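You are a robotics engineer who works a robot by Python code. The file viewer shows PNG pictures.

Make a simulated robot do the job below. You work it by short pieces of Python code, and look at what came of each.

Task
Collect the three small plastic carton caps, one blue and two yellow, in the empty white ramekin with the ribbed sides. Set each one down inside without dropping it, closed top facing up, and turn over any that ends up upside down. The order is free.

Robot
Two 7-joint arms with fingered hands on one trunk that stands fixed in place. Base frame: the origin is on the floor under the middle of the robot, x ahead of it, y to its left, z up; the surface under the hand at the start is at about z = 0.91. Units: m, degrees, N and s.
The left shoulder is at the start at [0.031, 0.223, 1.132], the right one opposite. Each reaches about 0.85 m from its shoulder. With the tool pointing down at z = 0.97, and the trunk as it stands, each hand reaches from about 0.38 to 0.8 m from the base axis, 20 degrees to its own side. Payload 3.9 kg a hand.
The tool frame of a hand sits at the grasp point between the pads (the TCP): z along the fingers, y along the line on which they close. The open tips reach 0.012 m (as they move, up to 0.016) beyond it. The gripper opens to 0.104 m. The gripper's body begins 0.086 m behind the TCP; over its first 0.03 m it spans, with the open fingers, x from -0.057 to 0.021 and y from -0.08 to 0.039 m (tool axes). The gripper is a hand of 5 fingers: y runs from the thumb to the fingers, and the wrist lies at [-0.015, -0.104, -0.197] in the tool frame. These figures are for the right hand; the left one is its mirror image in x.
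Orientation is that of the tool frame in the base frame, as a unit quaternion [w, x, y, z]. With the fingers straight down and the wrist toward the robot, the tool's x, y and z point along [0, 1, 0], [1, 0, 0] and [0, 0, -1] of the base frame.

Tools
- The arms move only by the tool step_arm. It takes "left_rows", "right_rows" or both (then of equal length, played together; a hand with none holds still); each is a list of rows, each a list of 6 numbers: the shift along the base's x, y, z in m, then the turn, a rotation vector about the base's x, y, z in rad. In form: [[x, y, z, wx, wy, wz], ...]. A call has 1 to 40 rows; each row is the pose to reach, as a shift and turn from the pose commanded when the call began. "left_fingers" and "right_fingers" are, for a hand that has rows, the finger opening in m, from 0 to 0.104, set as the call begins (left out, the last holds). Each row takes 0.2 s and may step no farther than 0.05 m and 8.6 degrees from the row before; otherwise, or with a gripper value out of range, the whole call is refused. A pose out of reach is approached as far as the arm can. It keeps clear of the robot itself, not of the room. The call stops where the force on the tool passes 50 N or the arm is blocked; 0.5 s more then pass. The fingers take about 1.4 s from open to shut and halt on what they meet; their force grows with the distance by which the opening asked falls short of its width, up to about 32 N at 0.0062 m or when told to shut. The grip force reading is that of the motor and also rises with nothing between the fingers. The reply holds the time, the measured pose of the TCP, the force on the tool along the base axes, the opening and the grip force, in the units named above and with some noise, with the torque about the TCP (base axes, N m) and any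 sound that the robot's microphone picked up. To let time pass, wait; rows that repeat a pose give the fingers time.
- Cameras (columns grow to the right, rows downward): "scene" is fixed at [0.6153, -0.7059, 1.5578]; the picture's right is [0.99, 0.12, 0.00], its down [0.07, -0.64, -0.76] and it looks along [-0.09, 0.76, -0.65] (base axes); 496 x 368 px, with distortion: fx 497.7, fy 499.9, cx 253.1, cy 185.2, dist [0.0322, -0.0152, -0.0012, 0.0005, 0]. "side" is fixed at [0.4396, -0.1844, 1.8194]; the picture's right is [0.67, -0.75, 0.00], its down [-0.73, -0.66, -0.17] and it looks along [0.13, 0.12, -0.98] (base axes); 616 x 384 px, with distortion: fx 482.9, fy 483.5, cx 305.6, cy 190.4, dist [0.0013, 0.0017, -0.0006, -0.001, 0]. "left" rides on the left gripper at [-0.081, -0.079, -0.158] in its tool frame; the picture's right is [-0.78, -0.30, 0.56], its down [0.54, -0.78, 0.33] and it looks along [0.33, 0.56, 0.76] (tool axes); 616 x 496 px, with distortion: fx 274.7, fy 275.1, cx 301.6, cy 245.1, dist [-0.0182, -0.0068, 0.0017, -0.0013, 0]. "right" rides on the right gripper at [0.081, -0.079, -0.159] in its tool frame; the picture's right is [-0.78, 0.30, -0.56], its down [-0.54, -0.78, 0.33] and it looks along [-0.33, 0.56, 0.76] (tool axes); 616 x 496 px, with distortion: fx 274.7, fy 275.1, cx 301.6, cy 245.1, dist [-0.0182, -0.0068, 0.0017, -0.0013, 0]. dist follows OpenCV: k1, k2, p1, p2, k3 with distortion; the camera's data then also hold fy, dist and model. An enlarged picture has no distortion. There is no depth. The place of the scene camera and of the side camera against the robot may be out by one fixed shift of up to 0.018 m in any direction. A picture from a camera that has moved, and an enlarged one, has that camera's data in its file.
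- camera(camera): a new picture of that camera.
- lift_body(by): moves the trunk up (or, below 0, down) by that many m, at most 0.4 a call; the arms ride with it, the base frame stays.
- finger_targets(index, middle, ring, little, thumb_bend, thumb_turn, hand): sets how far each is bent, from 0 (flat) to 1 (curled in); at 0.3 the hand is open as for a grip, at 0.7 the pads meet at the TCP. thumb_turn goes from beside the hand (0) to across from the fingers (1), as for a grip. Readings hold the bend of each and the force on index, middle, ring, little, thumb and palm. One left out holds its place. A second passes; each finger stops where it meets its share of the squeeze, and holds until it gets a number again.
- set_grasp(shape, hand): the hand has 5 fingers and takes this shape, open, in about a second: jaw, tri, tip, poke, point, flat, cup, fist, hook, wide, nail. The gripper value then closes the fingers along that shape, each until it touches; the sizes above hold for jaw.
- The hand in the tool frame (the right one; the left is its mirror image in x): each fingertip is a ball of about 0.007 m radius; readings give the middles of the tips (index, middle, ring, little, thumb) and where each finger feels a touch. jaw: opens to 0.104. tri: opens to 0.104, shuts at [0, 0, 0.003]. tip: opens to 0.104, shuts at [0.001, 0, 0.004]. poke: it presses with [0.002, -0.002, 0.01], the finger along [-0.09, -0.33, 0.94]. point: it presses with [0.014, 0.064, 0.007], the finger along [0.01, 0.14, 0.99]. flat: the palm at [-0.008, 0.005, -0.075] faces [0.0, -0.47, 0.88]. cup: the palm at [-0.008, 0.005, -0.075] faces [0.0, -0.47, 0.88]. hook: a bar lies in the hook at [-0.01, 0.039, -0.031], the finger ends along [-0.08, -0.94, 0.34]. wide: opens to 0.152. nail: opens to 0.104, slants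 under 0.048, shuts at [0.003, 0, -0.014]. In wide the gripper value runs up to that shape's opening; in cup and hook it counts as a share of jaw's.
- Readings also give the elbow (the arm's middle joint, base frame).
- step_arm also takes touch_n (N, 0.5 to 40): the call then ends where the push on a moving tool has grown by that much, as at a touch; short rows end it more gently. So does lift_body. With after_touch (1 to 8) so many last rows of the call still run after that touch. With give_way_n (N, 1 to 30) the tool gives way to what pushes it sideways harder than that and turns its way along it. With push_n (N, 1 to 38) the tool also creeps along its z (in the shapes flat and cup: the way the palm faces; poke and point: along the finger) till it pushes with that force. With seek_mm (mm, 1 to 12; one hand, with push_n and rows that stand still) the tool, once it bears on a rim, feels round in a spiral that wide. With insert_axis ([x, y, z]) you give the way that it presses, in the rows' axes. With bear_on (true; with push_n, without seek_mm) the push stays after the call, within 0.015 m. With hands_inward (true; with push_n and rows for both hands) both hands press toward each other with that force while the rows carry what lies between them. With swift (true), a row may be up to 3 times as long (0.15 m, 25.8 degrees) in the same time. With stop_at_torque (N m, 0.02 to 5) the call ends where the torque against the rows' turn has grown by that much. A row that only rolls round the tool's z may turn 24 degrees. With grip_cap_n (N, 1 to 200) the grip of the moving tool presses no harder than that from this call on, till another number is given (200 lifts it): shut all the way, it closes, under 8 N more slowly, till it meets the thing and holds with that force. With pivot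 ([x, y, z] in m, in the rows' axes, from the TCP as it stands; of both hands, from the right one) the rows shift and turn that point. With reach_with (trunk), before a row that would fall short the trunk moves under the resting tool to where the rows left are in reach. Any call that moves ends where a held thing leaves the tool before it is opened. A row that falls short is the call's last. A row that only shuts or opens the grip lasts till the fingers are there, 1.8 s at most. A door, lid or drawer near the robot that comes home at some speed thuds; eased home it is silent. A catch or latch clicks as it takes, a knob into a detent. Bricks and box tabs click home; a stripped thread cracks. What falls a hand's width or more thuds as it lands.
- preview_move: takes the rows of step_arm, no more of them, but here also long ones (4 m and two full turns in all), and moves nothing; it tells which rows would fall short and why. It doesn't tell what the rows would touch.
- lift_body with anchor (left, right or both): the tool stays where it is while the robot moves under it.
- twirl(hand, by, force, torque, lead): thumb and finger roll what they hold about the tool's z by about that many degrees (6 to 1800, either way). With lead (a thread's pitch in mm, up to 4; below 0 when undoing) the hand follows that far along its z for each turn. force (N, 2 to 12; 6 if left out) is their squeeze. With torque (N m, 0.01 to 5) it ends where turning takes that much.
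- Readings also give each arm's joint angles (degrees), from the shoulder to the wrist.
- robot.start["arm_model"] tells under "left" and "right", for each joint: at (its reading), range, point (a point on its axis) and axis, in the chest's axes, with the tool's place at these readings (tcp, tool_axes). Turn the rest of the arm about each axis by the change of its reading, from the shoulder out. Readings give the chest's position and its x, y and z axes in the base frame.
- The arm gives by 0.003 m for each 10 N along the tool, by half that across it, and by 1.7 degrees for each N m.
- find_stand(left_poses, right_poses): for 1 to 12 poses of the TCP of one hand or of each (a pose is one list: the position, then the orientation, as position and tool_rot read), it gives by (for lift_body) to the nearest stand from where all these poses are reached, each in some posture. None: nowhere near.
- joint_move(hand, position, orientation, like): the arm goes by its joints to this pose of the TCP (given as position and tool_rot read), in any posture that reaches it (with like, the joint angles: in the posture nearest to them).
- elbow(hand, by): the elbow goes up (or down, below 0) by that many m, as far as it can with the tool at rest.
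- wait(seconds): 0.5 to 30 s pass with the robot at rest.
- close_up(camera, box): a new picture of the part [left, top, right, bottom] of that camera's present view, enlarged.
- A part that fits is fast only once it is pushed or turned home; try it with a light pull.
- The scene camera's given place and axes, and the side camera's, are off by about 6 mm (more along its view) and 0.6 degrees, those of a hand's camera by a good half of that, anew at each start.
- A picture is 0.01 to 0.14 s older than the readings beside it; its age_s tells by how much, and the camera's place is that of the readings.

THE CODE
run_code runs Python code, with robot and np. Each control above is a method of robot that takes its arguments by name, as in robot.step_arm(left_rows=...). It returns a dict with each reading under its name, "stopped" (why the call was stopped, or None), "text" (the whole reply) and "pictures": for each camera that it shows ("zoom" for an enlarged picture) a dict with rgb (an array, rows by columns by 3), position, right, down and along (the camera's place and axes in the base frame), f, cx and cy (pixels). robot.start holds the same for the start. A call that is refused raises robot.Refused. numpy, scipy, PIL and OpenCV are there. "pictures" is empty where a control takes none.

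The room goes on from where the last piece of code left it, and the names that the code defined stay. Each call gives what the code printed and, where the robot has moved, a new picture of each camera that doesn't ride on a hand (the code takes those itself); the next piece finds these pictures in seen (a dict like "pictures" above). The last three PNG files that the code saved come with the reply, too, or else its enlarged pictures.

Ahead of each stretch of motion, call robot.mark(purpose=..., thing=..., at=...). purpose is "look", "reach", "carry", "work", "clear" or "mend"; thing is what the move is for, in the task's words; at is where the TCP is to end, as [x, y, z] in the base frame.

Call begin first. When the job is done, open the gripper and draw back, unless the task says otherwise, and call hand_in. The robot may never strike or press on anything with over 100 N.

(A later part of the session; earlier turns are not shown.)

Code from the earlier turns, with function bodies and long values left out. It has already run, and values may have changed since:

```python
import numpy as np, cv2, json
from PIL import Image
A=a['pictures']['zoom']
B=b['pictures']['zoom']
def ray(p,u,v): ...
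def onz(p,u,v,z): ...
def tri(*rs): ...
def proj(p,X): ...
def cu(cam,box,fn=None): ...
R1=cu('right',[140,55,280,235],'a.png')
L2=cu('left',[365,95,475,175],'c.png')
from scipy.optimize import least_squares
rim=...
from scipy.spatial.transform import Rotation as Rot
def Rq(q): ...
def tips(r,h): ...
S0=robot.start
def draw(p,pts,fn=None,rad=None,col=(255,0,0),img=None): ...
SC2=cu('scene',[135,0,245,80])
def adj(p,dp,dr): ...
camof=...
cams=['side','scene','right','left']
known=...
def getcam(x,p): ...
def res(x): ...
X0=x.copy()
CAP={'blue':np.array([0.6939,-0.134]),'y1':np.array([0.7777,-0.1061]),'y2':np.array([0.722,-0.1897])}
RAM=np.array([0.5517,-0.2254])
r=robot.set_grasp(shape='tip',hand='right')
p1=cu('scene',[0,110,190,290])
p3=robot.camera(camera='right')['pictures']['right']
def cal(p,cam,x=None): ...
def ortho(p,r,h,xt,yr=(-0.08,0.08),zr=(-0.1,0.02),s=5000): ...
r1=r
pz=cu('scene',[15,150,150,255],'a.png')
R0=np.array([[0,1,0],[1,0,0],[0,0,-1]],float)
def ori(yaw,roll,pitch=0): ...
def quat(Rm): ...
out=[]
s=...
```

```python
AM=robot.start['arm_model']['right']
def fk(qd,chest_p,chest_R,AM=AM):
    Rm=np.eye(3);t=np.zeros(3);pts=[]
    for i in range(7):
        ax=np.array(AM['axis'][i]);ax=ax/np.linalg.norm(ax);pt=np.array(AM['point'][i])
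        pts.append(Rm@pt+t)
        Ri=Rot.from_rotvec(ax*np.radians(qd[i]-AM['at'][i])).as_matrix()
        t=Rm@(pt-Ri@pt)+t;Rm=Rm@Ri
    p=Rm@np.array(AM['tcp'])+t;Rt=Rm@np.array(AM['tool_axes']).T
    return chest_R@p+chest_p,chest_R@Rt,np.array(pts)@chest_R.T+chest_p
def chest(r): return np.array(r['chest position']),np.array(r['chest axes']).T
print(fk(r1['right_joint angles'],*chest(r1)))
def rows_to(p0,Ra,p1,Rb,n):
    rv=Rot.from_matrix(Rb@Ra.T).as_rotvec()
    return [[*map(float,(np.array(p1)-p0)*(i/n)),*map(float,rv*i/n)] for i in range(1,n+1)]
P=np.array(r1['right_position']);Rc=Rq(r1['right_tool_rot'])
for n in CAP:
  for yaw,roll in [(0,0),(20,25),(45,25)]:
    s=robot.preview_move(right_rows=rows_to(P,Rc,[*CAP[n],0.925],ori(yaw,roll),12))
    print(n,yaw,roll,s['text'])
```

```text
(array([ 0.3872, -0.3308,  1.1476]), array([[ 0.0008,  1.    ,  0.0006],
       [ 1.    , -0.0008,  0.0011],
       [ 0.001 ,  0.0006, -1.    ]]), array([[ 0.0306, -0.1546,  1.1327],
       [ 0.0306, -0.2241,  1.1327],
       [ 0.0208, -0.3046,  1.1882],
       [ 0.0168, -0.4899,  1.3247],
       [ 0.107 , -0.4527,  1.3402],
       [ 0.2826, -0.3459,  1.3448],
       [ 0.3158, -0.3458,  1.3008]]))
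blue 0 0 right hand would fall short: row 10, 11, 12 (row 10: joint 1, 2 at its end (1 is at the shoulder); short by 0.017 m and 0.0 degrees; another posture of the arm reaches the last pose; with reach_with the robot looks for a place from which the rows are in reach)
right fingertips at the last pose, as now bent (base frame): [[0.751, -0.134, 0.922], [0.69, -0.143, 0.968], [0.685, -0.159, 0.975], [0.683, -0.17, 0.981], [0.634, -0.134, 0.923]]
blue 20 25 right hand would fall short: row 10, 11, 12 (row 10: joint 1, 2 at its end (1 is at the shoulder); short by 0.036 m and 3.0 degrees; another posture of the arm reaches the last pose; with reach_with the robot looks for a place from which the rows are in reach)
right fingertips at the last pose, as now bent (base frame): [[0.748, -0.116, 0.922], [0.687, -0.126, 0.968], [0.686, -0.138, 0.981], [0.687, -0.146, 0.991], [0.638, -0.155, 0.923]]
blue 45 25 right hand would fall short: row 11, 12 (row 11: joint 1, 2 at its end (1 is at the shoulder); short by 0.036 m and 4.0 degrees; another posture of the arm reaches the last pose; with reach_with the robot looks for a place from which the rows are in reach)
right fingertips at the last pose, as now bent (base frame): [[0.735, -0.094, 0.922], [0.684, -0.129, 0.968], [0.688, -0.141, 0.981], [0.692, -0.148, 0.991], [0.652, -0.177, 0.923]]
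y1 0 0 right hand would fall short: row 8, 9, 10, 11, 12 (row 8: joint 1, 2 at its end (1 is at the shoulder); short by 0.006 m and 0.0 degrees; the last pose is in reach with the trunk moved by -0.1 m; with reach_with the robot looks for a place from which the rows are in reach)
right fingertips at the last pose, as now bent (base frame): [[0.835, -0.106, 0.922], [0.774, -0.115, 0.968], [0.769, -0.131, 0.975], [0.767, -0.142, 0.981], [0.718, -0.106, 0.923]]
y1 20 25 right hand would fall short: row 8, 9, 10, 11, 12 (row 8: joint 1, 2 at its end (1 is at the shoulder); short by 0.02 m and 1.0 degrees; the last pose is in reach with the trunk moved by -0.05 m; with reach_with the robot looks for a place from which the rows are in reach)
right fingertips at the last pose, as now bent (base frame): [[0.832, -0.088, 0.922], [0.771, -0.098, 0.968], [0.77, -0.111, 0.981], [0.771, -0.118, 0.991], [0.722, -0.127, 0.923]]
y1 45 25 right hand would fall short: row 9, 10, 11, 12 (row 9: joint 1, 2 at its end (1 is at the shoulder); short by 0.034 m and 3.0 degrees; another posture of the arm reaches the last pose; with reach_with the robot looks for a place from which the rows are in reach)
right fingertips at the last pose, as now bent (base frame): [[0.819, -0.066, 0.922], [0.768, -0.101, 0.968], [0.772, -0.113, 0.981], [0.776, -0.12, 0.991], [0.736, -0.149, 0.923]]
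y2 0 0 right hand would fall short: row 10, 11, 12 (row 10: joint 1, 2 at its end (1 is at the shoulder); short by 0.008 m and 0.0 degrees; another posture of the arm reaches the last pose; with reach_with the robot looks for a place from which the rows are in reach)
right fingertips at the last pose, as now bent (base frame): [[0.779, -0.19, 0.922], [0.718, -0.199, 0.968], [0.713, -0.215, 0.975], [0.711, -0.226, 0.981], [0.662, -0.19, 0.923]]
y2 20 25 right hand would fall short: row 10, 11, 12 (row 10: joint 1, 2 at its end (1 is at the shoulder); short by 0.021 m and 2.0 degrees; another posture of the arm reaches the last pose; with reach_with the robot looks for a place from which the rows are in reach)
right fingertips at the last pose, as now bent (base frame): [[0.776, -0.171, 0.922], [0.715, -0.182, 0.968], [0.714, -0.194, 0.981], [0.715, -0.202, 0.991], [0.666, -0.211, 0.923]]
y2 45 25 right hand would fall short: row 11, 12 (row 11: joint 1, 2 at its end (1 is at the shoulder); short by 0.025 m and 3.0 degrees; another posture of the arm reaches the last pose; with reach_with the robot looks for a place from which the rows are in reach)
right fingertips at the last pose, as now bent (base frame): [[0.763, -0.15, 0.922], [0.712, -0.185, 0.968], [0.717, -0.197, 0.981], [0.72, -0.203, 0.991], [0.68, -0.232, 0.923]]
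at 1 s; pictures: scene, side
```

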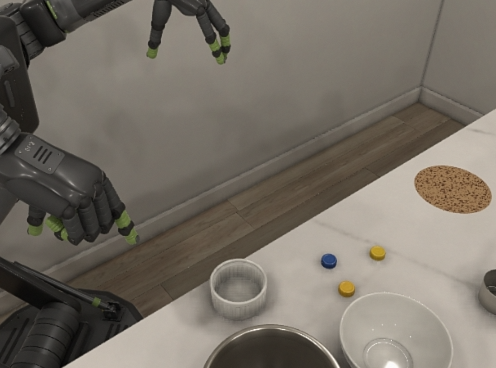

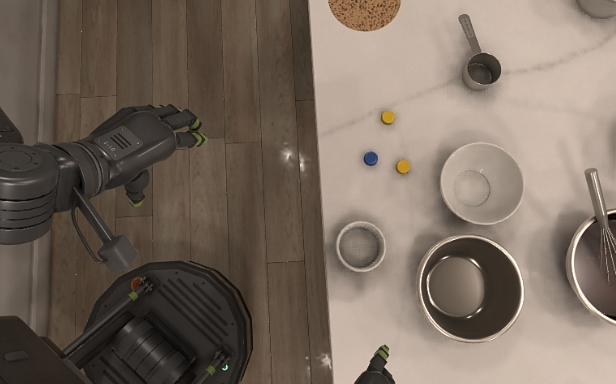

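```python
def circ(c,z,rad,n=72):
    t=np.linspace(0,2*np.pi,n,endpoint=False);return np.stack([c[0]+rad*np.cos(t),c[1]+rad*np.sin(t),np.full(n,z)],1)
def over(p,circles,s=2):
    im=cv2.resize(p['rgb'],None,fx=s,fy=s,interpolation=cv2.INTER_CUBIC)
    cols=[(255,0,0),(0,255,0),(0,0,255),(255,0,255),(0,255,255),(255,128,0)]
    for i,P in enumerate(circles):
        for u,v in proj(p,P):
            if abs(u)<5000 and abs(v)<5000: cv2.circle(im,(int(round((u+.5)*s-.5)),int(round((v+.5)*s-.5))),1,cols[i%6],-1)
    return im
C2=cu('scene',[200,252,280,324]);D2=cu('side',[328,214,392,278])
cs=[circ(RAM,0.9588-0.002,0.0444),circ(RAM,0.9588-0.002,0.0392),circ(RAM,0.919,0.0375),circ(RAM,0.913,0.042)]
Image.fromarray(over(cal(C2,'scene'),cs)).save('a.png');Image.fromarray(over(cal(D2,'side'),cs)).save('b.png')
cs=[]
for n in CAP: cs+=[circ(CAP[n],0.9249,0.0115,36),circ(CAP[n],0.913,0.01375,36)]
Image.fromarray(over(cal(B,'scene'),cs)).save('c.png')
```

```text
at 1 s; pictures: a.png, b.png, c.png
```

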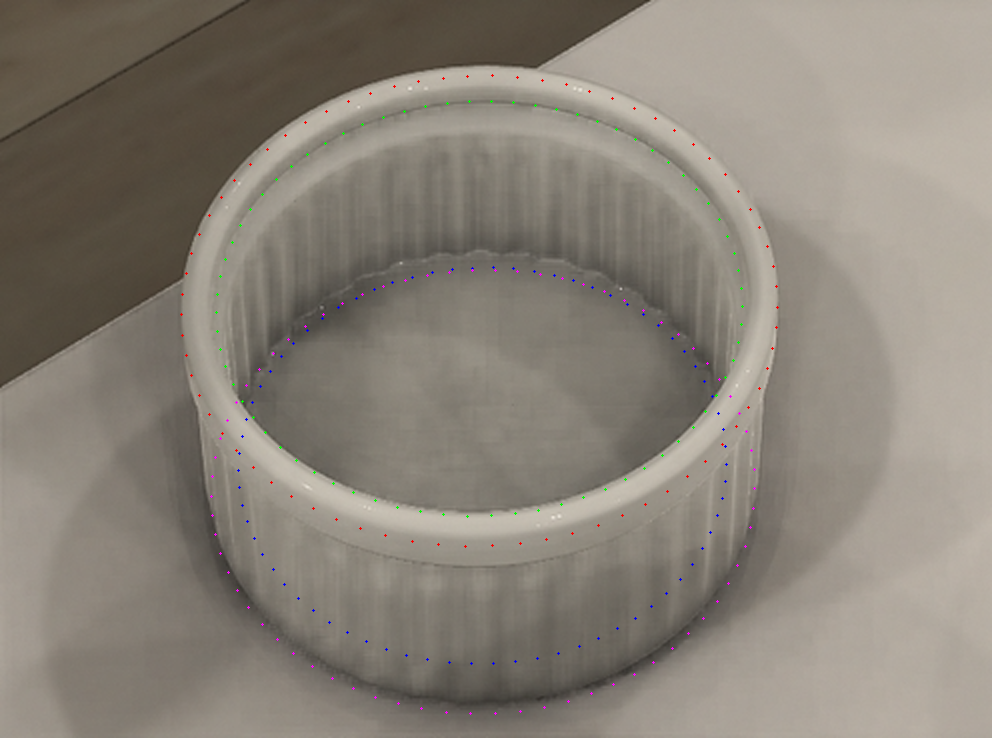

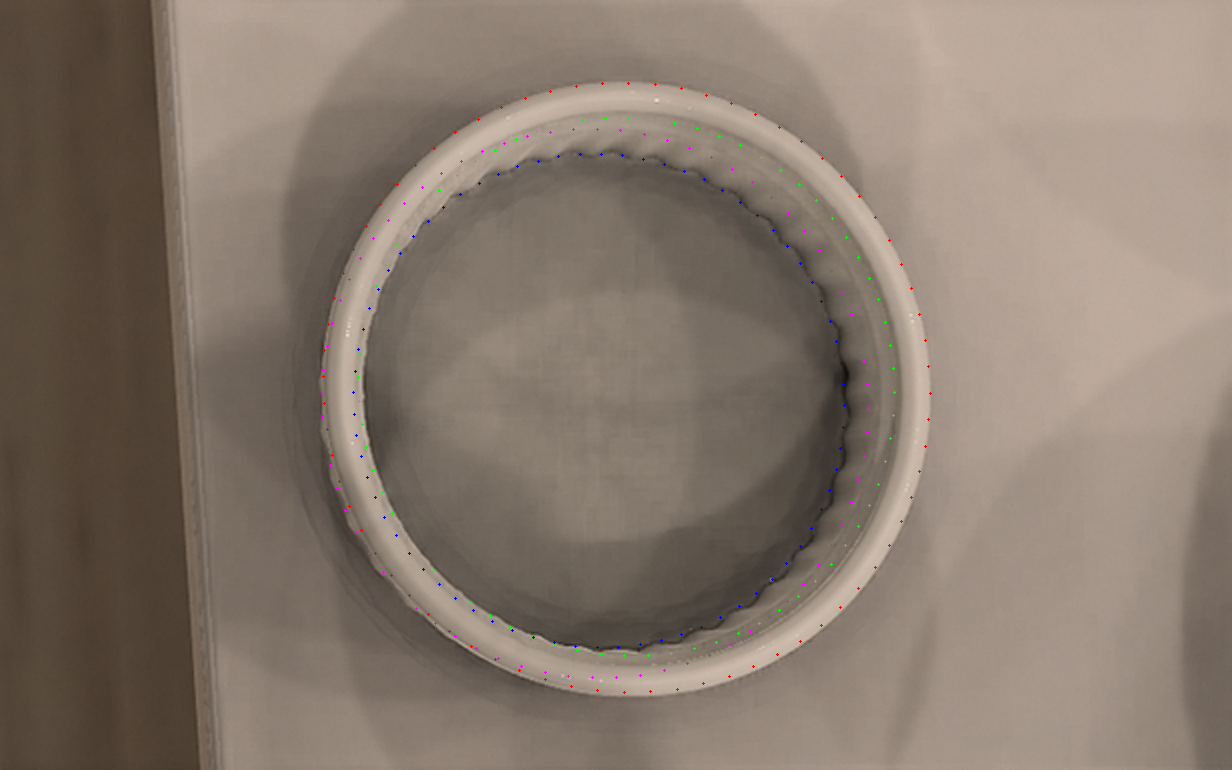

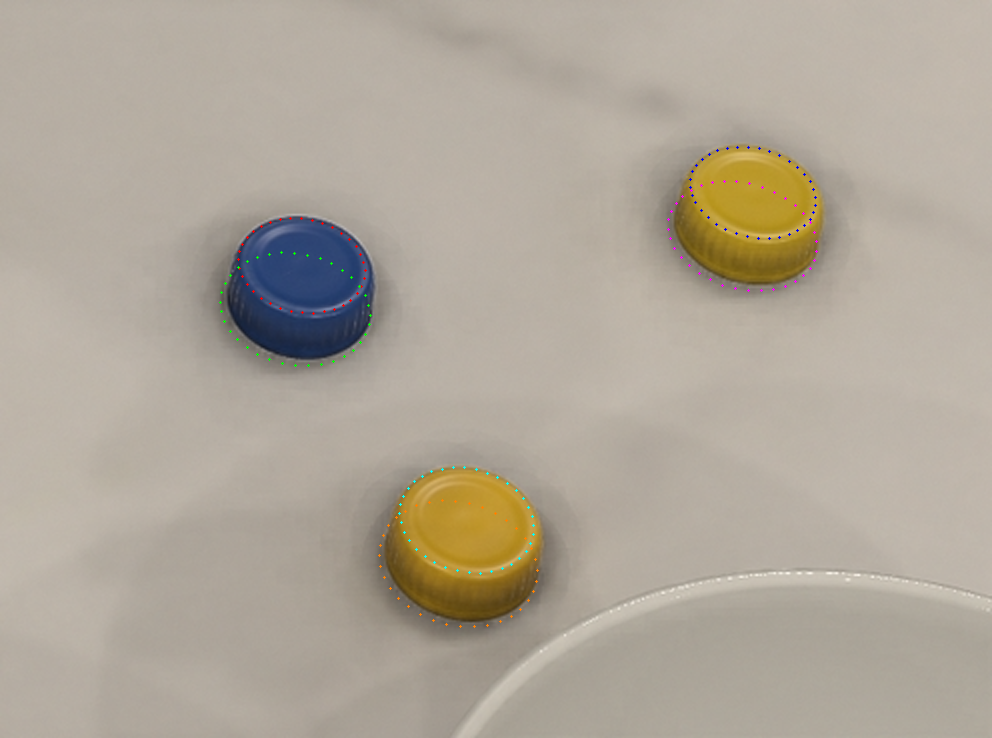

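```python
RNG=np.array(AM['range'])
def ik(p,Rm,q0,ch,w=0.002,qref=None):
    qref=q0 if qref is None else qref
    def e(q):
        pp,RR,_=fk(q,*ch)
        return np.r_[(pp-p)*100,Rot.from_matrix(RR@Rm.T).as_rotvec()*20,w*(q-qref)]
    f=least_squares(e,np.clip(q0,RNG[:,0]+1.1,RNG[:,1]-1.1),bounds=(RNG[:,0]+1,RNG[:,1]-1))
    return f.x,np.linalg.norm(f.fun[:3])/100,np.degrees(np.linalg.norm(f.fun[3:6])/20)
ch=chest(r1)
qs=np.array([90,25,-65,60,80,-70,75.])
for n,pp in list(CAP.items())+[('ram',RAM)]:
  for yaw in ((0,20,45,70) if n!='ram' else (-90,-60,-30,0,30,60,90,120,150)):
    q,e1,e2=ik(np.array([*pp,0.927]),ori(yaw,20),qs,ch)
    print(n,yaw,q.round(0),round(e1,4),round(e2,1),fk(q,*ch)[2][3])
```

```text
blue 0 [ 95.  12. -94.  55.  53. -73.  44.] 0.0 0.0 [ 0.3552 -0.2721  1.1338]
blue 20 [ 93.  20. -91.  63.  56. -62.  26.] 0.0 0.0 [ 0.3459 -0.3147  1.1275]
blue 45 [ 89.  25. -83.  64.  69. -53.  -8.] 0.0 0.0 [ 0.3348 -0.3447  1.1083]
blue 70 [ 83.  23. -67.  55.  84. -59. -52.] 0.0 0.0 [ 0.3339 -0.3373  1.079 ]
y1 0 [ 92. -11. -87.   7.  55. -55.  22.] 0.0173 4.8 [ 0.3479 -0.1413  1.1212]
y1 20 [ 92.  -8. -82.   7.  64. -49.  -5.] 0.0072 1.9 [ 0.3517 -0.1574  1.1229]
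y1 45 [ 91.  -4. -69.   8.  77. -48. -44.] 0.0052 1.4 [ 0.3559 -0.1826  1.1231]
y1 70 [ 90.  -1. -59.   7.  88. -55. -79.] 0.016 4.4 [ 0.3579 -0.2039  1.1213]
y2 0 [ 94.  14. -93.  47.  55. -67.  35.] 0.0 0.0 [ 0.3532 -0.2839  1.1295]
y2 20 [ 92.  22. -89.  55.  60. -58.  15.] 0.0 0.0 [ 0.3425 -0.3255  1.1224]
y2 45 [ 87.  25. -78.  54.  74. -53. -23.] 0.0 0.0 [ 0.3331 -0.3471  1.1009]
y2 70 [ 84.  21. -61.  39.  87. -63. -67.] 0.0 0.0 [ 0.3396 -0.3242  1.0861]
ram -90 [ 103.   13. -114.   52.   89. -114.  116.] 0.0 0.0 [ 0.3518 -0.2781  1.1721]
ram -60 [  96.   22.  -96.   74.   63. -114.   99.] 0.0 0.0 [ 0.3409 -0.3303  1.1417]
ram -30 [  96.   32.  -95.   92.   53. -103.   80.] 0.0 0.0 [ 0.3201 -0.3784  1.1377]
ram 0 [ 93.  42. -91. 104.  47. -86.  57.] 0.0 0.0 [ 0.2869 -0.4289  1.1264]
ram 30 [ 89.  52. -85. 108.  53. -66.  26.] 0.0 0.0 [ 0.2474 -0.4696  1.1128]
ram 60 [ 81.  56. -75. 102.  76. -54. -20.] 0.0 0.0 [ 0.2242 -0.4859  1.0921]
ram 90 [ 69.  50. -54.  88.  96. -70. -67.] 0.0 0.0 [ 0.2363 -0.4648  1.0468]
ram 120 [  70.   39.  -47.   70.  102.  -94. -100.] 0.0 0.0 [ 0.2758 -0.4203  1.0377]
ram 150 [  94.   16. -136.   11.  163. -114.  171.] 0.0465 26.6 [ 0.3493 -0.3006  1.1176]
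at 1 s; pictures: none, as the robot has not moved
```

```python
qa=np.array(r1['right_joint angles'])
pt=np.array([0.64,-0.16,1.15])
for qs in ([90,40,-90,70,60,-90,30.],[80,60,-60,70,70,-90,30.],[110,40,-110,70,50,-70,30.],[60,60,-40,70,90,-90,10]):
    qb,e1,e2=ik(pt,ori(30,15),np.array(qs,float),ch)
    print(qb.round(0),round(e1,4),fk(qb,*ch)[2][3])
    for s in np.linspace(0,1,6):
        pp,RR,pts=fk(qa+(qb-qa)*s,*ch);print('    ',pp,RR[:,2],pts[3])
```

```text
[108.  27. -73.  68.  73. -82.   5.] 0.0 [ 0.3218 -0.3538  1.2105]
     [ 0.3872 -0.3308  1.1476] [ 0.0006  0.0011 -1.    ] [ 0.0168 -0.4899  1.3247]
     [ 0.4136 -0.4263  1.1431] [ 0.1337  0.2053 -0.9695] [ 0.0072 -0.5404  1.2169]
     [ 0.4675 -0.4417  1.0934] [ 0.1387  0.3531 -0.9252] [ 0.0669 -0.5502  1.1247]
     [ 0.5448 -0.3723  1.0627] [ 0.0556  0.3648 -0.9294] [ 0.1694 -0.5182  1.0887]
     [ 0.6085 -0.2608  1.0818] [ 0.0113  0.1651 -0.9862] [ 0.2689 -0.4495  1.1234]
     [ 0.64 -0.16  1.15] [ 0.1294 -0.2241 -0.9659] [ 0.3218 -0.3538  1.2105]
[103.  25. -63.  68.  66. -87.   4.] 0.0 [ 0.33   -0.3457  1.1893]
     [ 0.3872 -0.3308  1.1476] [ 0.0006  0.0011 -1.    ] [ 0.0168 -0.4899  1.3247]
     [ 0.4144 -0.4284  1.1464] [ 0.1399  0.1775 -0.9741] [ 0.0092 -0.5408  1.2162]
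     [ 0.4672 -0.4504  1.098 ] [ 0.1518  0.3089 -0.9389] [ 0.0688 -0.5499  1.1219]
     [ 0.5448 -0.3868  1.0653] [ 0.0761  0.3225 -0.9435] [ 0.171  -0.5162  1.0811]
     [ 0.6105 -0.2736  1.0829] [ 0.0284  0.1408 -0.9896] [ 0.2723 -0.4448  1.1088]
     [ 0.64 -0.16  1.15] [ 0.1294 -0.2241 -0.9659] [ 0.33   -0.3457  1.1893]
[116.  28. -87.  68.  83. -75.   7.] 0.0 [ 0.3084 -0.3593  1.2433]
     [ 0.3872 -0.3308  1.1476] [ 0.0006  0.0011 -1.    ] [ 0.0168 -0.4899  1.3247]
     [ 0.4129 -0.4226  1.1378] [ 0.1262  0.2494 -0.9601] [ 0.0047 -0.5403  1.2165]
     [ 0.4693 -0.4268  1.086 ] [ 0.1198  0.422  -0.8986] [ 0.066  -0.5503  1.1265]
     [ 0.5459 -0.347   1.0583] [ 0.0227  0.4294 -0.9028] [ 0.1703 -0.5191  1.0986]
     [ 0.6057 -0.2384  1.0789] [-0.0161  0.2015 -0.9793] [ 0.2663 -0.4521  1.1454]
     [ 0.64 -0.16  1.15] [ 0.1294 -0.2241 -0.9659] [ 0.3084 -0.3593  1.2433]
[100.  23. -57.  68.  61. -90.   2.] 0.0 [ 0.3356 -0.3376  1.1745]
     [ 0.3872 -0.3308  1.1476] [ 0.0006  0.0011 -1.    ] [ 0.0168 -0.4899  1.3247]
     [ 0.4151 -0.43    1.1488] [ 0.1455  0.1579 -0.9766] [ 0.0109 -0.5411  1.2151]
     [ 0.4674 -0.4564  1.1012] [ 0.1624  0.2774 -0.9469] [ 0.0708 -0.5495  1.1191]
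     [ 0.5452 -0.3966  1.0672] [ 0.0915  0.2921 -0.952 ] [ 0.1731 -0.514   1.075 ]
     [ 0.6121 -0.2821  1.0836] [ 0.0408  0.1233 -0.9915] [ 0.2754 -0.4399  1.0982]
     [ 0.64 -0.16  1.15] [ 0.1294 -0.2241 -0.9659] [ 0.3356 -0.3376  1.1745]
at 1 s; pictures: none, as the robot has not moved
```

```python
pt=np.array([0.62,-0.17,1.19])
qb,e1,e2=ik(pt,ori(30,15),np.array([110,35,-85,70,70,-85,10.]),ch)
print(qb.round(0),min(fk(qa+(qb-qa)*s,*ch)[0][2] for s in np.linspace(0,1,21)))
robot.mark(purpose='reach',thing='blue carton cap',at=[0.694,-0.134,0.926])
def show(r):
    print('t',r['clock'],'stopped',r['stopped'])
    for k in ('position','tool_rot','ft_force','ft_torque','finger_gap','grip_force','bend','finger forces','fingertips','joint angles','elbow'): print('  ',k,r['right_'+k])
    print('   chest',r['chest position'],r['chest axes'][0],r['trunk travel left (down, up)'],'left',r['left_position'])
    for k in r:
        if 'touch' in k or 'sound' in k or 'hear' in k: print('  ',k,r[k])
r=robot.joint_move(hand='right',position=pt.tolist(),orientation=quat(ori(30,15)),like=qb.tolist())
show(r)
if r['stopped'] is None and np.linalg.norm(np.array(r['right_position'])-pt)<0.01:
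    r=robot.lift_body(by=-0.12);show(r)
```

```text
[115.  28. -77.  68.  79. -84.   5.] 1.0842036534026886
t 5.5 stopped None
   position [0.621, -0.1693, 1.1901]
   tool_rot [0.11, 0.496, 0.859, -0.066]
   ft_force [-0.4, 0.1, -0.1]
   ft_torque [-0.02, -0.03, -0.02]
   finger_gap 0.1038
   grip_force 0.0
   bend [0.3, 0.93, 0.95, 0.96, 0.3, 0.97]
   finger forces [0.1, 0.1, 0.0, 0.0, 0.0, 0.0]
   fingertips [[0.0005, 0.0582, 0.0015], [-0.0084, -0.0034, -0.0465], [-0.0253, -0.0073, -0.0557], [-0.0365, -0.0087, -0.0604], [-0.0003, -0.0602, 0.0027]]
   joint angles [115.2, 28.4, -75.9, 68.5, 78.9, -84.6, 5.5]
   elbow [0.3101, -0.3628, 1.2411]
   chest [-0.0054, -0.0008, 1.1296] [0.9969, 0.0, -0.0787] [-0.25, 0.141] left [0.4349, 0.0427, 1.1946]
t 7.6 stopped None
   position [0.6194, -0.1692, 1.072]
   tool_rot [0.114, 0.496, 0.859, -0.065]
   ft_force [0.1, 0.4, -0.2]
   ft_torque [-0.01, 0.05, 0.02]
   finger_gap 0.1038
   grip_force 0.1
   bend [0.3, 0.93, 0.95, 0.96, 0.3, 0.97]
   finger forces [0.0, 0.0, 0.0, 0.0, 0.1, 0.0]
   fingertips [[0.0005, 0.0582, 0.0015], [-0.0084, -0.0034, -0.0465], [-0.0253, -0.0073, -0.0557], [-0.0365, -0.0087, -0.0604], [-0.0003, -0.0602, 0.0027]]
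   joint angles [109.7, 24.7, -44.3, 80.4, 58.7, -106.1, 5.6]
   elbow [0.38, -0.3467, 1.0433]
   chest [0.0433, -0.0011, 1.0073] [0.9703, 0.0001, -0.242] [-0.13, 0.261] left [0.4339, 0.0437, 1.0761]
at 8 s; pictures: scene, side
```

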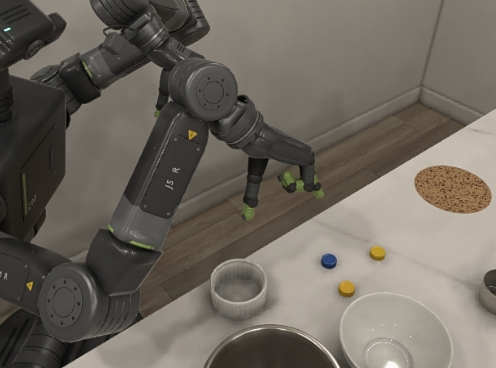

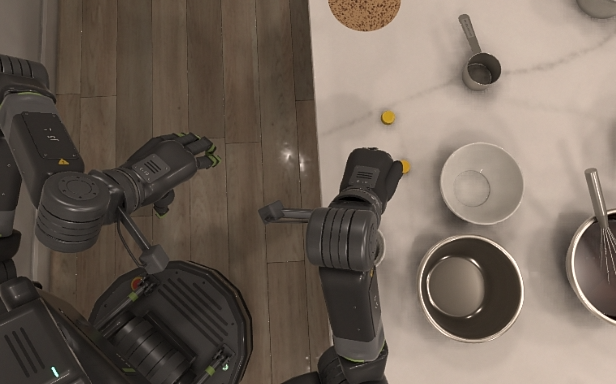

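```python
r2=r
def jac(q,ch):
    p,Rm,_=fk(q,*ch);J=np.zeros((6,7))
    for i in range(7):
        d=np.zeros(7);d[i]=0.01;p2,R2,_=fk(q+d,*ch)
        J[:3,i]=(p2-p)/np.radians(0.01);J[3:,i]=Rot.from_matrix(R2@Rm.T).as_rotvec()/np.radians(0.01)
    return p,Rm,J
def track(q,p1,Rb,ch0,ch1=None,n=15):
    q=np.array(q,float);p0,Ra,_=fk(q,*ch0);rv=Rot.from_matrix(Rb@Ra.T).as_rotvec();lo=9
    for i in range(1,n+1):
        s=i/n
        if ch1 is None: c=ch0
        else: c=(ch0[0]+(ch1[0]-ch0[0])*s,Rot.from_rotvec(Rot.from_matrix(ch1[1]@ch0[1].T).as_rotvec()*s).as_matrix()@ch0[1])
        pt=p0+(np.array(p1)-p0)*s;Rt=Rot.from_rotvec(rv*s).as_matrix()@Ra
        for _ in range(3):
            p,Rm,J=jac(q,c);e=np.r_[pt-p,Rot.from_matrix(Rt@Rm.T).as_rotvec()]
            q=np.clip(q+np.degrees(J.T@np.linalg.solve(J@J.T+1e-5*np.eye(6),e)),RNG[:,0],RNG[:,1])
    return q
cha=(np.array([-0.0054,-0.0008,1.1296]),Rot.from_euler('y',np.arcsin(0.0787)).as_matrix());ch2=chest(r2)
q=track([115.2,28.4,-75.9,68.5,78.9,-84.6,5.5],r2['right_position'],Rq(r2['right_tool_rot']),cha,ch2);print(q.round(1),fk(q,*ch2)[2][3])
q=track(r2['right_joint angles'],[0.694,-0.134,0.926],ori(30,15),ch2);print(q.round(1),fk(q,*ch2)[2][3])
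for yaw in (-60,30,120):
    qq=track(q,[*RAM,0.935],ori(yaw,15),ch2);print(yaw,qq.round(1),fk(qq,*ch2)[2][3])
pz=cu('scene',[215,130,345,235],'a.png')
pr=robot.camera(camera='right')['pictures']['right'];Image.fromarray(pr['rgb']).save('b.png')
pl=robot.camera(camera='left')['pictures']['left'];Image.fromarray(pl['rgb']).save('c.png')
```

```text
[124.9  33.3 -72.   80.7  78.8 -90.   11.9] [ 0.3451 -0.3866  1.1058]
[ 95.5  21.4 -50.7  75.6  49.5 -88.2   4.9] [ 0.3909 -0.3276  0.9652]
-60 [ 124.2   29.   -95.3   88.3   77.2 -115.   103.9] [ 0.3603 -0.364   1.0993]
30 [ 86.2  45.  -40.2 112.3  61.5 -99.9  14.2] [ 0.3157 -0.4452  0.9399]
120 [  89.2   37.5  -35.6   76.5  104.8 -112.4  -79.2] [ 0.344  -0.413   0.9463]
at 8 s; pictures: a.png, b.png, c.png
```

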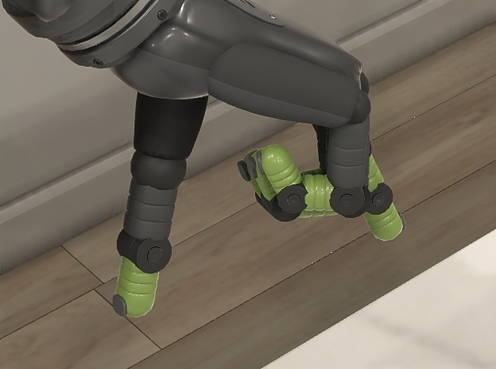

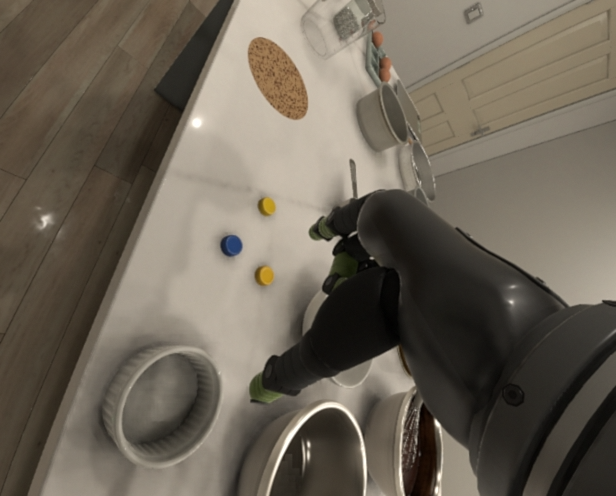

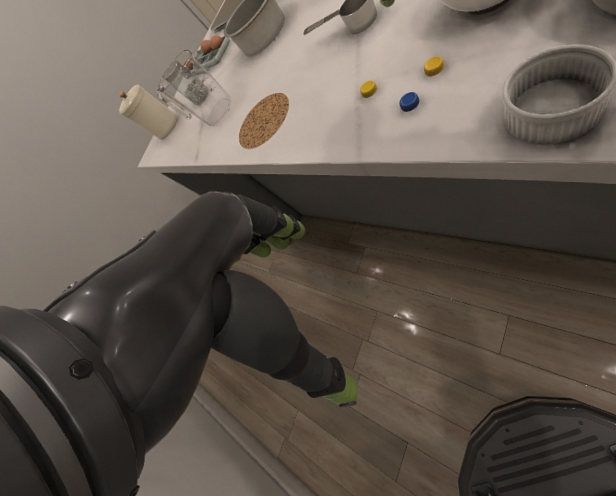

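```python
def nullto(q,ch,z):
    q=np.array(q,float);p0,Ra,_=fk(q,*ch)
    def e(x):
        pp,RR,pts=fk(x,*ch);return np.r_[(pp-p0)*100,Rot.from_matrix(RR@Ra.T).as_rotvec()*20,(pts[3][2]-z)*30,(x-q)*1e-4]
    return least_squares(e,q,bounds=(RNG[:,0],RNG[:,1])).x
for z in (1.14,1.19,1.23):
    q0=nullto(r2['right_joint angles'],ch2,z);print('z',z,q0.round(0),fk(q0,*ch2)[2][3])
    q=track(q0,[0.694,-0.134,0.926],ori(30,15),ch2);print('  blue',q.round(0),fk(q,*ch2)[2][3])
    qq=track(q,[0.778,-0.106,0.926],ori(30,15),ch2);print('  y1',qq.round(0),fk(qq,*ch2)[2][3])
    for yaw in (-60,30,120):
        qq=track(q,[*RAM,0.935],ori(yaw,15),ch2);print('  ',yaw,qq.round(0),fk(qq,*ch2)[2][3])
s=robot.preview_move(right_rows=rows_to(np.array(r2['right_position']),Rq(r2['right_tool_rot']),[0.694,-0.134,0.926],ori(30,15),8));print(s)
```

```text
z 1.14 [134.  35. -86.  80.  88. -82.  13.] [ 0.325  -0.3916  1.14  ]
  blue [119.  29. -93.  76.  77. -66.  16.] [ 0.3688 -0.3618  1.0756]
  y1 [116.   9. -90.  39.  83. -63.  -3.] [ 0.4013 -0.2568  1.065 ]
   -60 [ 129.   28. -103.   88.   82. -115.  105.] [ 0.3528 -0.3613  1.1211]
   30 [125.  57. -91. 112.  78. -73.  24.] [ 0.2663 -0.4847  1.0694]
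   120 [109.  48. -74.  77. 126. -95. -88.] [ 0.3139 -0.4532  1.0249]
z 1.19 [ 147.   33. -108.   80.  102.  -70.   12.] [ 0.293  -0.3852  1.19  ]
  blue [ 132.   26. -114.   76.   92.  -54.   17.] [ 0.3535 -0.3494  1.1319]
  y1 [ 122.    9. -109.   39.  100.  -56.   -3.] [ 0.3951 -0.2524  1.0913]
   -60 [ 146.   21. -129.   88.  100.  -99.  105.] [ 0.3221 -0.3252  1.1971]
   30 [ 146.   53. -118.  112.   86.  -59.   26.] [ 0.2439 -0.4744  1.1329]
   120 [119.  49. -90.  77. 134. -90. -92.] [ 0.3044 -0.4564  1.0575]
z 1.23 [ 158.   28. -126.   80.  115.  -60.    8.] [ 0.2663 -0.3644  1.23  ]
  blue [ 141.   20. -132.   76.  107.  -43.   15.] [ 0.3394 -0.3229  1.1754]
  y1 [ 126.    6. -123.   39.  115.  -52.   -5.] [ 0.3895 -0.2427  1.1106]
   -60 [ 156.   10. -147.   88.  115.  -85.  100.] [ 0.2957 -0.27    1.2428]
   30 [ 163.   43. -143.  112.   96.  -43.   26.] [ 0.2207 -0.4383  1.2033]
   120 [ 125.   49. -101.   77.  140.  -86.  -96.] [ 0.2987 -0.455   1.08  ]
{'stopped': None, 'text': 'every row is in reach\nright fingertips at the last pose, as now bent (base frame): [[0.745, -0.106, 0.922], [0.69, -0.133, 0.972], [0.694, -0.147, 0.984], [0.696, -0.156, 0.992], [0.643, -0.165, 0.922]]', 'every row is in reach': '', 'right fingertips at the last pose, as now bent (base frame)': [[0.745, -0.106, 0.922], [0.69, -0.133, 0.972], [0.694, -0.147, 0.984], [0.696, -0.156, 0.992], [0.643, -0.165, 0.922]], 'pictures': {}}
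at 8 s; pictures: scene, side
```

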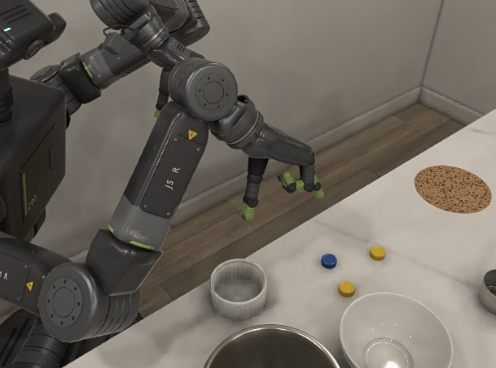

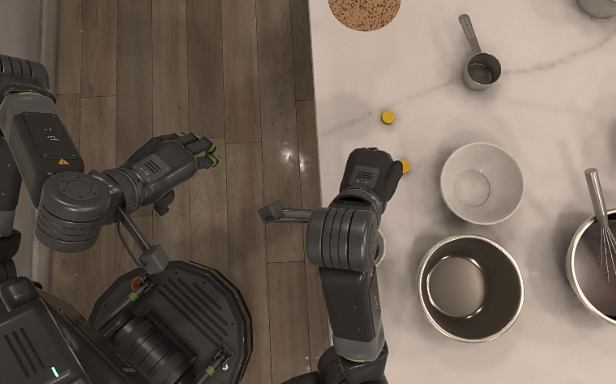

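```python
R2a=cu('right',[200,185,310,295]);R2b=cu('right',[90,335,235,475]);L3=cu('left',[350,40,460,125]);L4=cu('left',[490,35,616,150])
r=robot.elbow(hand='right',by=0.15);show(r)
cmdP=np.array([0.62,-0.17,1.07]);cmdR=ori(30,15)
def smooth_rows(pa,Ra,way,n):
    # way: list of (p,R); piecewise-linear path resampled with easing
    Ps=[np.array(pa)]+[np.array(w[0],float) for w in way];Rs=[Ra]+[w[1] for w in way]
    L=[max(np.linalg.norm(Ps[i+1]-Ps[i])/0.05,np.degrees(Rot.from_matrix(Rs[i+1]@Rs[i].T).magnitude())/8.6,1e-6) for i in range(len(way))]
    cum=np.r_[0,np.cumsum(L)];rows=[]
    for k in range(1,n+1):
        t=k/n;s=(0.5*t+0.5*(3*t*t-2*t**3))*cum[-1];i=min(np.searchsorted(cum,s,side='right')-1,len(way)-1);u=(s-cum[i])/L[i]
        p=Ps[i]+(Ps[i+1]-Ps[i])*u;Rm=Rot.from_rotvec(Rot.from_matrix(Rs[i+1]@Rs[i].T).as_rotvec()*u).as_matrix()@Rs[i]
        rows.append([*map(float,p-pa),*map(float,Rot.from_matrix(Rm@Ra.T).as_rotvec())])
    return rows
def go(way,n,**kw):
    global cmdP,cmdR,r
    rows=smooth_rows(cmdP,cmdR,way,n)
    r=robot.step_arm(right_rows=rows,**kw)
    if r['stopped'] is None: cmdP=np.array(way[-1][0],float);cmdR=way[-1][1]
    else: cmdP=np.array(r['right_position']);cmdR=Rq(r['right_tool_rot'])
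    show(r);print('   off',np.array(r['right_position'])-way[-1][0],np.degrees(Rot.from_matrix(Rq(r['right_tool_rot'])@way[-1][1].T).as_rotvec()))
    return r
cmdP=np.array(r['right_position']);cmdR=Rq(r['right_tool_rot'])
if r['right_elbow'][2]>1.15:
    r3=go([([0.688,-0.137,0.975],ori(30,15))],6,right_fingers=0.04)
    pr=robot.camera(camera='right')['pictures']['right'];Image.fromarray(pr['rgb']).save('b.png')
```

```text
t 9.7 stopped None
   position [0.6187, -0.1694, 1.0704]
   tool_rot [0.112, 0.495, 0.859, -0.067]
   ft_force [0.2, 0.2, 0.7]
   ft_torque [0.02, 0.02, 0.01]
   finger_gap 0.1038
   grip_force 0.1
   bend [0.3, 0.93, 0.95, 0.96, 0.3, 0.97]
   finger forces [0.0, 0.1, 0.1, 0.0, 0.0, 0.0]
   fingertips [[0.0005, 0.0582, 0.0015], [-0.0084, -0.0034, -0.0465], [-0.0253, -0.0073, -0.0557], [-0.0365, -0.0087, -0.0604], [-0.0003, -0.0602, 0.0027]]
   joint angles [147.8, 32.7, -109.9, 80.2, 102.5, -69.0, 11.4]
   elbow [0.2874, -0.3828, 1.1912]
   chest [0.0418, -0.0006, 1.0079] [0.9704, 0.0001, -0.2413] [-0.13, 0.261] left [0.4341, 0.0423, 1.0749]
t 11.3 stopped None
   position [0.6907, -0.137, 0.974]
   tool_rot [0.113, 0.496, 0.858, -0.066]
   ft_force [-0.6, 0.7, -0.1]
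   ft_torque [0.02, 0.01, 0.03]
   finger_gap 0.0411
   grip_force 0.1
   bend [0.55, 0.93, 0.95, 0.96, 0.54, 1.0]
   finger forces [0.1, 0.0, 0.0, 0.0, 0.0, 0.1]
   fingertips [[0.0001, 0.0265, 0.004], [-0.0096, -0.004, -0.0483], [-0.0253, -0.0073, -0.0557], [-0.0367, -0.0083, -0.0618], [-0.0001, -0.0282, 0.003]]
   joint angles [135.1, 25.3, -112.1, 72.4, 96.1, -58.5, 13.1]
   elbow [0.3428, -0.3463, 1.1533]
   chest [0.0421, -0.0004, 1.0079] [0.9704, 0.0, -0.2415] [-0.13, 0.261] left [0.4337, 0.0424, 1.0752]
   off [ 0.0027  0.     -0.001 ] [-0.0713  0.0356 -0.0722]
at 11 s; pictures: scene, side, b.png
```

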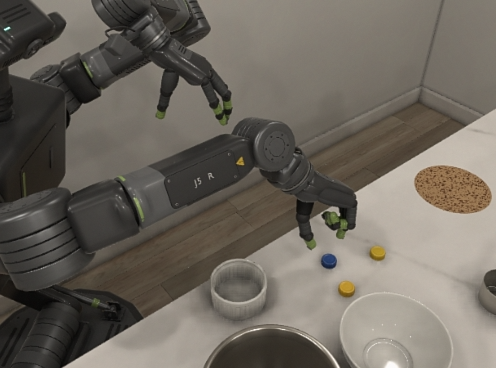

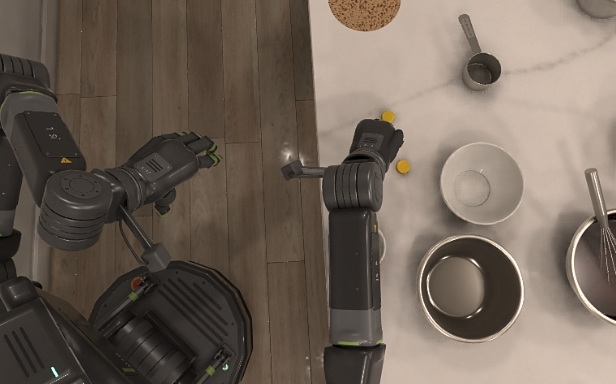

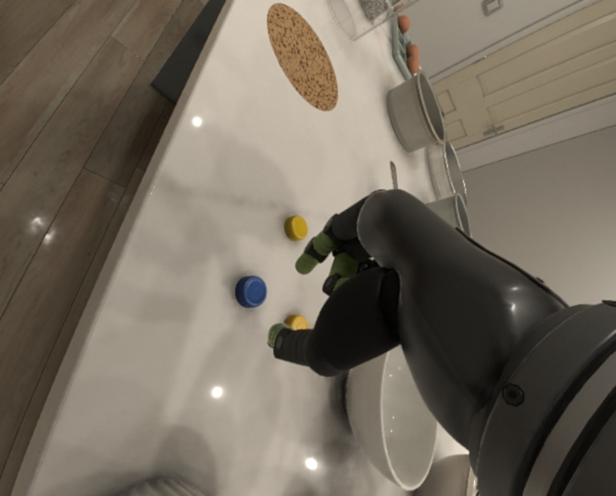

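```python
R3=cu('right',[220,190,400,390],'a.png')
SC3=cu('scene',[280,180,380,275],'b.png')
L5=cu('left',[370,0,510,125],'c.png')
print(r3['text'])
```

```text
clock: 11.3
left_position: [0.4337, 0.0424, 1.0752]
left_tool_rot: [-0.001, 0.707, 0.708, 0.001]
left_ft_force: [-0.5, 0.1, -0.2]
left_ft_torque: [-0.01, 0.01, 0.0]
left_finger_gap: 0.1037
left_grip_force: 0.0
left_shape: jaw
left_bend: [0.3, 0.3, 0.3, 0.3, 0.3, 0.97]
left_finger forces: [0.0, 0.1, 0.1, 0.1, 0.1, 0.0]
left_fingertips: [[-0.0064, 0.0576, 0.0029], [0.0111, 0.0581, 0.0038], [0.0275, 0.0598, -0.0007], [0.0431, 0.0567, -0.0186], [-0.0001, -0.0588, 0.0022]]
left_joint angles: [128.1, 21.5, -62.0, 107.5, 84.9, -115.6, 82.0]
left_elbow: [0.3559, 0.3268, 1.1352]
right_position: [0.6907, -0.137, 0.974]
right_tool_rot: [0.113, 0.496, 0.858, -0.066]
right_ft_force: [-0.6, 0.7, -0.1]
right_ft_torque: [0.02, 0.01, 0.03]
right_finger_gap: 0.0411
right_grip_force: 0.1
right_shape: tip
right_bend: [0.55, 0.93, 0.95, 0.96, 0.54, 1.0]
right_finger forces: [0.1, 0.0, 0.0, 0.0, 0.0, 0.1]
right_fingertips: [[0.0001, 0.0265, 0.004], [-0.0096, -0.004, -0.0483], [-0.0253, -0.0073, -0.0557], [-0.0367, -0.0083, -0.0618], [-0.0001, -0.0282, 0.003]]
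right_joint angles: [135.1, 25.3, -112.1, 72.4, 96.1, -58.5, 13.1]
right_elbow: [0.3428, -0.3463, 1.1533]
right joints allow a turn about the tool's z of: [110.0, -60.0]
trunk travel left (down, up): [-0.13, 0.261]
chest position: [0.0421, -0.0004, 1.0079]
chest axes: [[0.9704, 0.0, -0.2415], [0.0, 1.0, 0.0003], [0.2415, -0.0003, 0.9704]]
at 11 s; pictures: a.png, b.png, c.png
```

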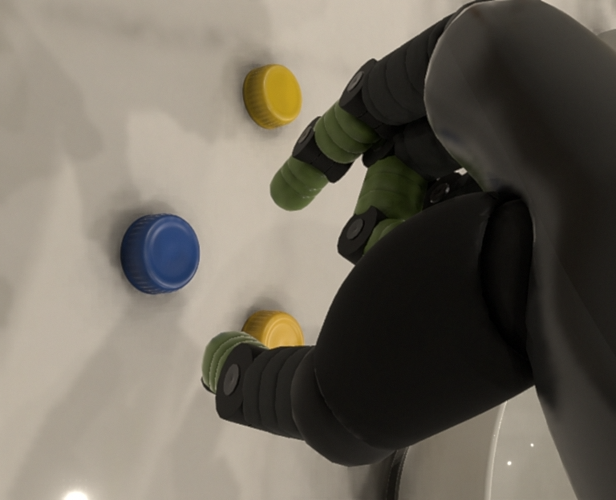

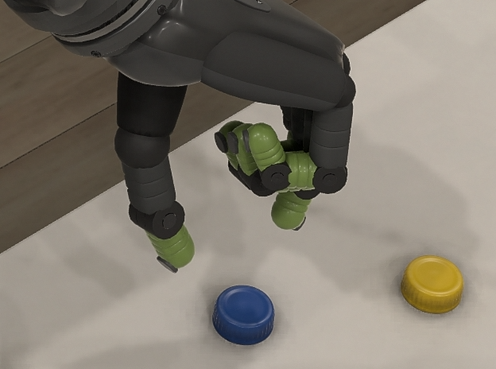

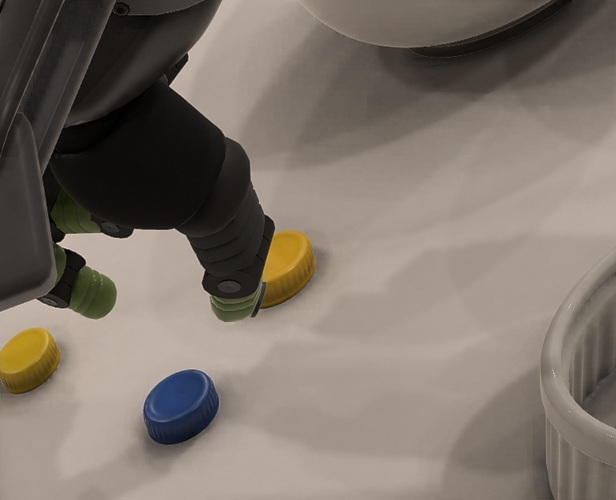

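```python
def masks(p):
    hsv=cv2.cvtColor(p['rgb'],cv2.COLOR_RGB2HSV).astype(int)
    bl=(hsv[...,0]>95)&(hsv[...,0]<130)&(hsv[...,1]>70)
    ye=(hsv[...,0]>14)&(hsv[...,0]<31)&(hsv[...,1]>135)&(hsv[...,2]>50)
    return bl,ye
def blob(p,name,uv):
    m=masks(p)[0 if name=='blue' else 1].astype(np.uint8)
    m=cv2.morphologyEx(m,cv2.MORPH_OPEN,np.ones((3,3),np.uint8))
    n,lab,st,ce=cv2.connectedComponentsWithStats(m)
    c=[i for i in range(1,n) if st[i,4]>150]
    i=min(c,key=lambda i:np.linalg.norm(ce[i]-uv))
    h=cv2.convexHull(np.argwhere(lab==i)[:,::-1].astype(np.float32));M=cv2.moments(h)
    return np.array([M['m10']/M['m00'],M['m01']/M['m00'],np.sqrt(M['m00']/np.pi)+0.5])
def capsil(p,c,zb,R=0.0134,H=0.011):
    P=np.vstack([circ(c,zb,R,24),circ(c,zb+H-0.002,R-0.0003,24),circ(c,zb+H,R-0.002,24)])
    uv=proj(p,P);from scipy.spatial import ConvexHull
    h=uv[ConvexHull(uv).vertices];x,y=h.T;x2,y2=np.roll(x,-1),np.roll(y,-1);cr=x*y2-x2*y;Aa=cr.sum()/2
    return np.array([((x+x2)*cr).sum()/6/Aa,((y+y2)*cr).sum()/6/Aa,np.sqrt(abs(Aa)/np.pi*1.0115)])
NOM={}
def camframe(p): return np.stack([p['right'],p['down'],p['along']],1)
def cal2(p,cam,x):
    i=cams.index(cam);F=camframe(p)
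    return adj(p,F@x[6*i:6*i+3]+(x[24:27] if i<2 else 0),F@x[6*i+3:6*i+6])
capobs=[]
for p,cam,names in [(A,'side',CAP),(B,'scene',CAP),(R1,'right',CAP),(L2,'left',CAP),(R2a,'right',CAP),(L3,'left',CAP),(R3,'right',['blue','y1'])]:
    for n in names:
        bb=blob(p,n,proj(p,[*CAP[n],0.92])[0]);capobs.append((p,cam,n,bb))
Image.fromarray(np.hstack([R2b['rgb'],L4['rgb']])).save('a.png')
T3=tips(r3,'right');T2=tips(r2,'right')
known2=[(p,camof[id(p)],u,v,X) for p,u,v,X in known]+[(SC3,'scene',177,250,T3[4]),(SC3,'scene',288,212,T3[0]),(R3,'right',292,189,T3[0]),(L5,'left',94,296,T3[0]),(L5,'left',234,297,T3[4]),(pz,'scene',135,298,T2[4]),(pz,'scene',386,224,T2[0])]
rimobs=[(p,camof[id(p)],pts) for k,(p,pts) in rim.items()]
names=list(CAP)
def res2(x):
    rr=[]
    for i in range(4):
        rr+=list(x[6*i:6*i+3]/(np.array([0.004,0.004,0.007]) if i<2 else 0.0028))+list(x[6*i+3:6*i+6]/np.radians(0.4 if i<2 else 0.25))
    rr+=list(x[24:27]/0.008)
    for p,cam,n,bb in capobs:
        j=names.index(n);q=cal2(p,cam,x);m=capsil(q,x[28+2*j:30+2*j],x[27],x[38])
        sc=((np.r_[x[28+2*j:30+2*j],x[27]]-q['position'])@q['along'])/p['f']
        rr+=list((m-bb)*sc/np.array([0.0006,0.0006,0.0003]))
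    for p,cam,pts in rimobs:
        q=cal2(p,cam,x)
        for u,v in pts:
            P=onz(q,u,v,x[36]);rr.append((np.linalg.norm(P[:2]-x[34:36])-x[37])/0.001)
    for p,cam,u,v,X in known2:
        oo,d=ray(cal2(p,cam,x),u,v);rr+=list(np.cross(X-oo,d)/0.0025)
    return np.array(rr)
x0=np.r_[np.zeros(27),0.914,X0[28:38],0.0134]
f=least_squares(res2,x0,x_scale=0.003);X1=f.x
sd=np.sqrt(np.diag(np.linalg.inv(f.jac.T@f.jac)))
print(f.cost,len(f.fun));print(X1[:24].reshape(4,6),X1[24:27]);print(X1[27:]);print(sd[27:])
print(f.fun[27:27+3*len(capobs)].reshape(-1,3).round(1).tolist())
print(f.fun[-3*len(known2):].reshape(-1,3).round(1).tolist())
```

```text
27.098724467709346 173
[[-0.0008 -0.0008  0.0037  0.0022  0.0004  0.0039]
 [ 0.0016 -0.0001 -0.0109  0.0001  0.0109 -0.004 ]
 [ 0.0014  0.0004  0.0021  0.0022  0.0026  0.0015]
 [-0.0043  0.0012  0.001  -0.0038 -0.0125 -0.0007]] [ 0.0086 -0.0048  0.0052]
[ 0.9091  0.7008 -0.1324  0.786  -0.104   0.7287 -0.1892  0.5549 -0.2254
  0.9538  0.045   0.0133]
[0.0011 0.001  0.0007 0.0012 0.0008 0.0011 0.0008 0.0008 0.0007 0.0011
 0.0002 0.0001]
[[-0.5, 0.8, 2.4], [0.3, -0.6, -0.4], [0.2, -0.1, -0.3], [0.4, -0.2, -0.1], [0.7, -0.3, -0.3], [-0.3, -0.1, -0.3], [0.2, -0.1, 1.1], [0.1, 0.0, 0.4], [-0.4, 0.1, 0.2], [-0.5, 0.5, 0.0], [-0.4, 0.9, -0.5], [-0.5, 0.4, -0.6], [0.8, -0.5, 0.0], [0.2, 0.0, -0.4], [0.0, -0.3, -0.6], [0.2, -0.4, 0.0], [0.5, -0.2, -0.3], [0.5, -1.0, -0.4], [-0.2, 0.5, 0.2], [-1.1, 1.0, -0.3]]
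[[-0.3, -0.0, 0.2], [0.1, 0.3, 0.2], [-0.5, -0.3, -0.1], [-0.0, -0.0, -0.0], [0.0, -0.2, -0.4], [0.5, 0.5, 0.1], [-0.0, 0.1, 0.0], [-0.2, -0.1, 0.0], [-0.7, -0.2, 0.1], [-0.0, 0.8, -0.4], [-0.1, 0.9, -0.5], [0.1, 0.9, -0.5], [0.1, -0.6, -0.2], [0.2, -0.7, -0.2], [0.1, -0.4, -0.2], [0.1, 0.0, 0.0], [0.6, 0.1, 0.2], [0.6, 0.2, 0.6], [0.3, 0.3, 0.3], [0.6, 1.0, 0.2], [0.8, 0.3, 0.2], [0.1, 0.2, 0.2]]
at 11 s; pictures: a.png
```

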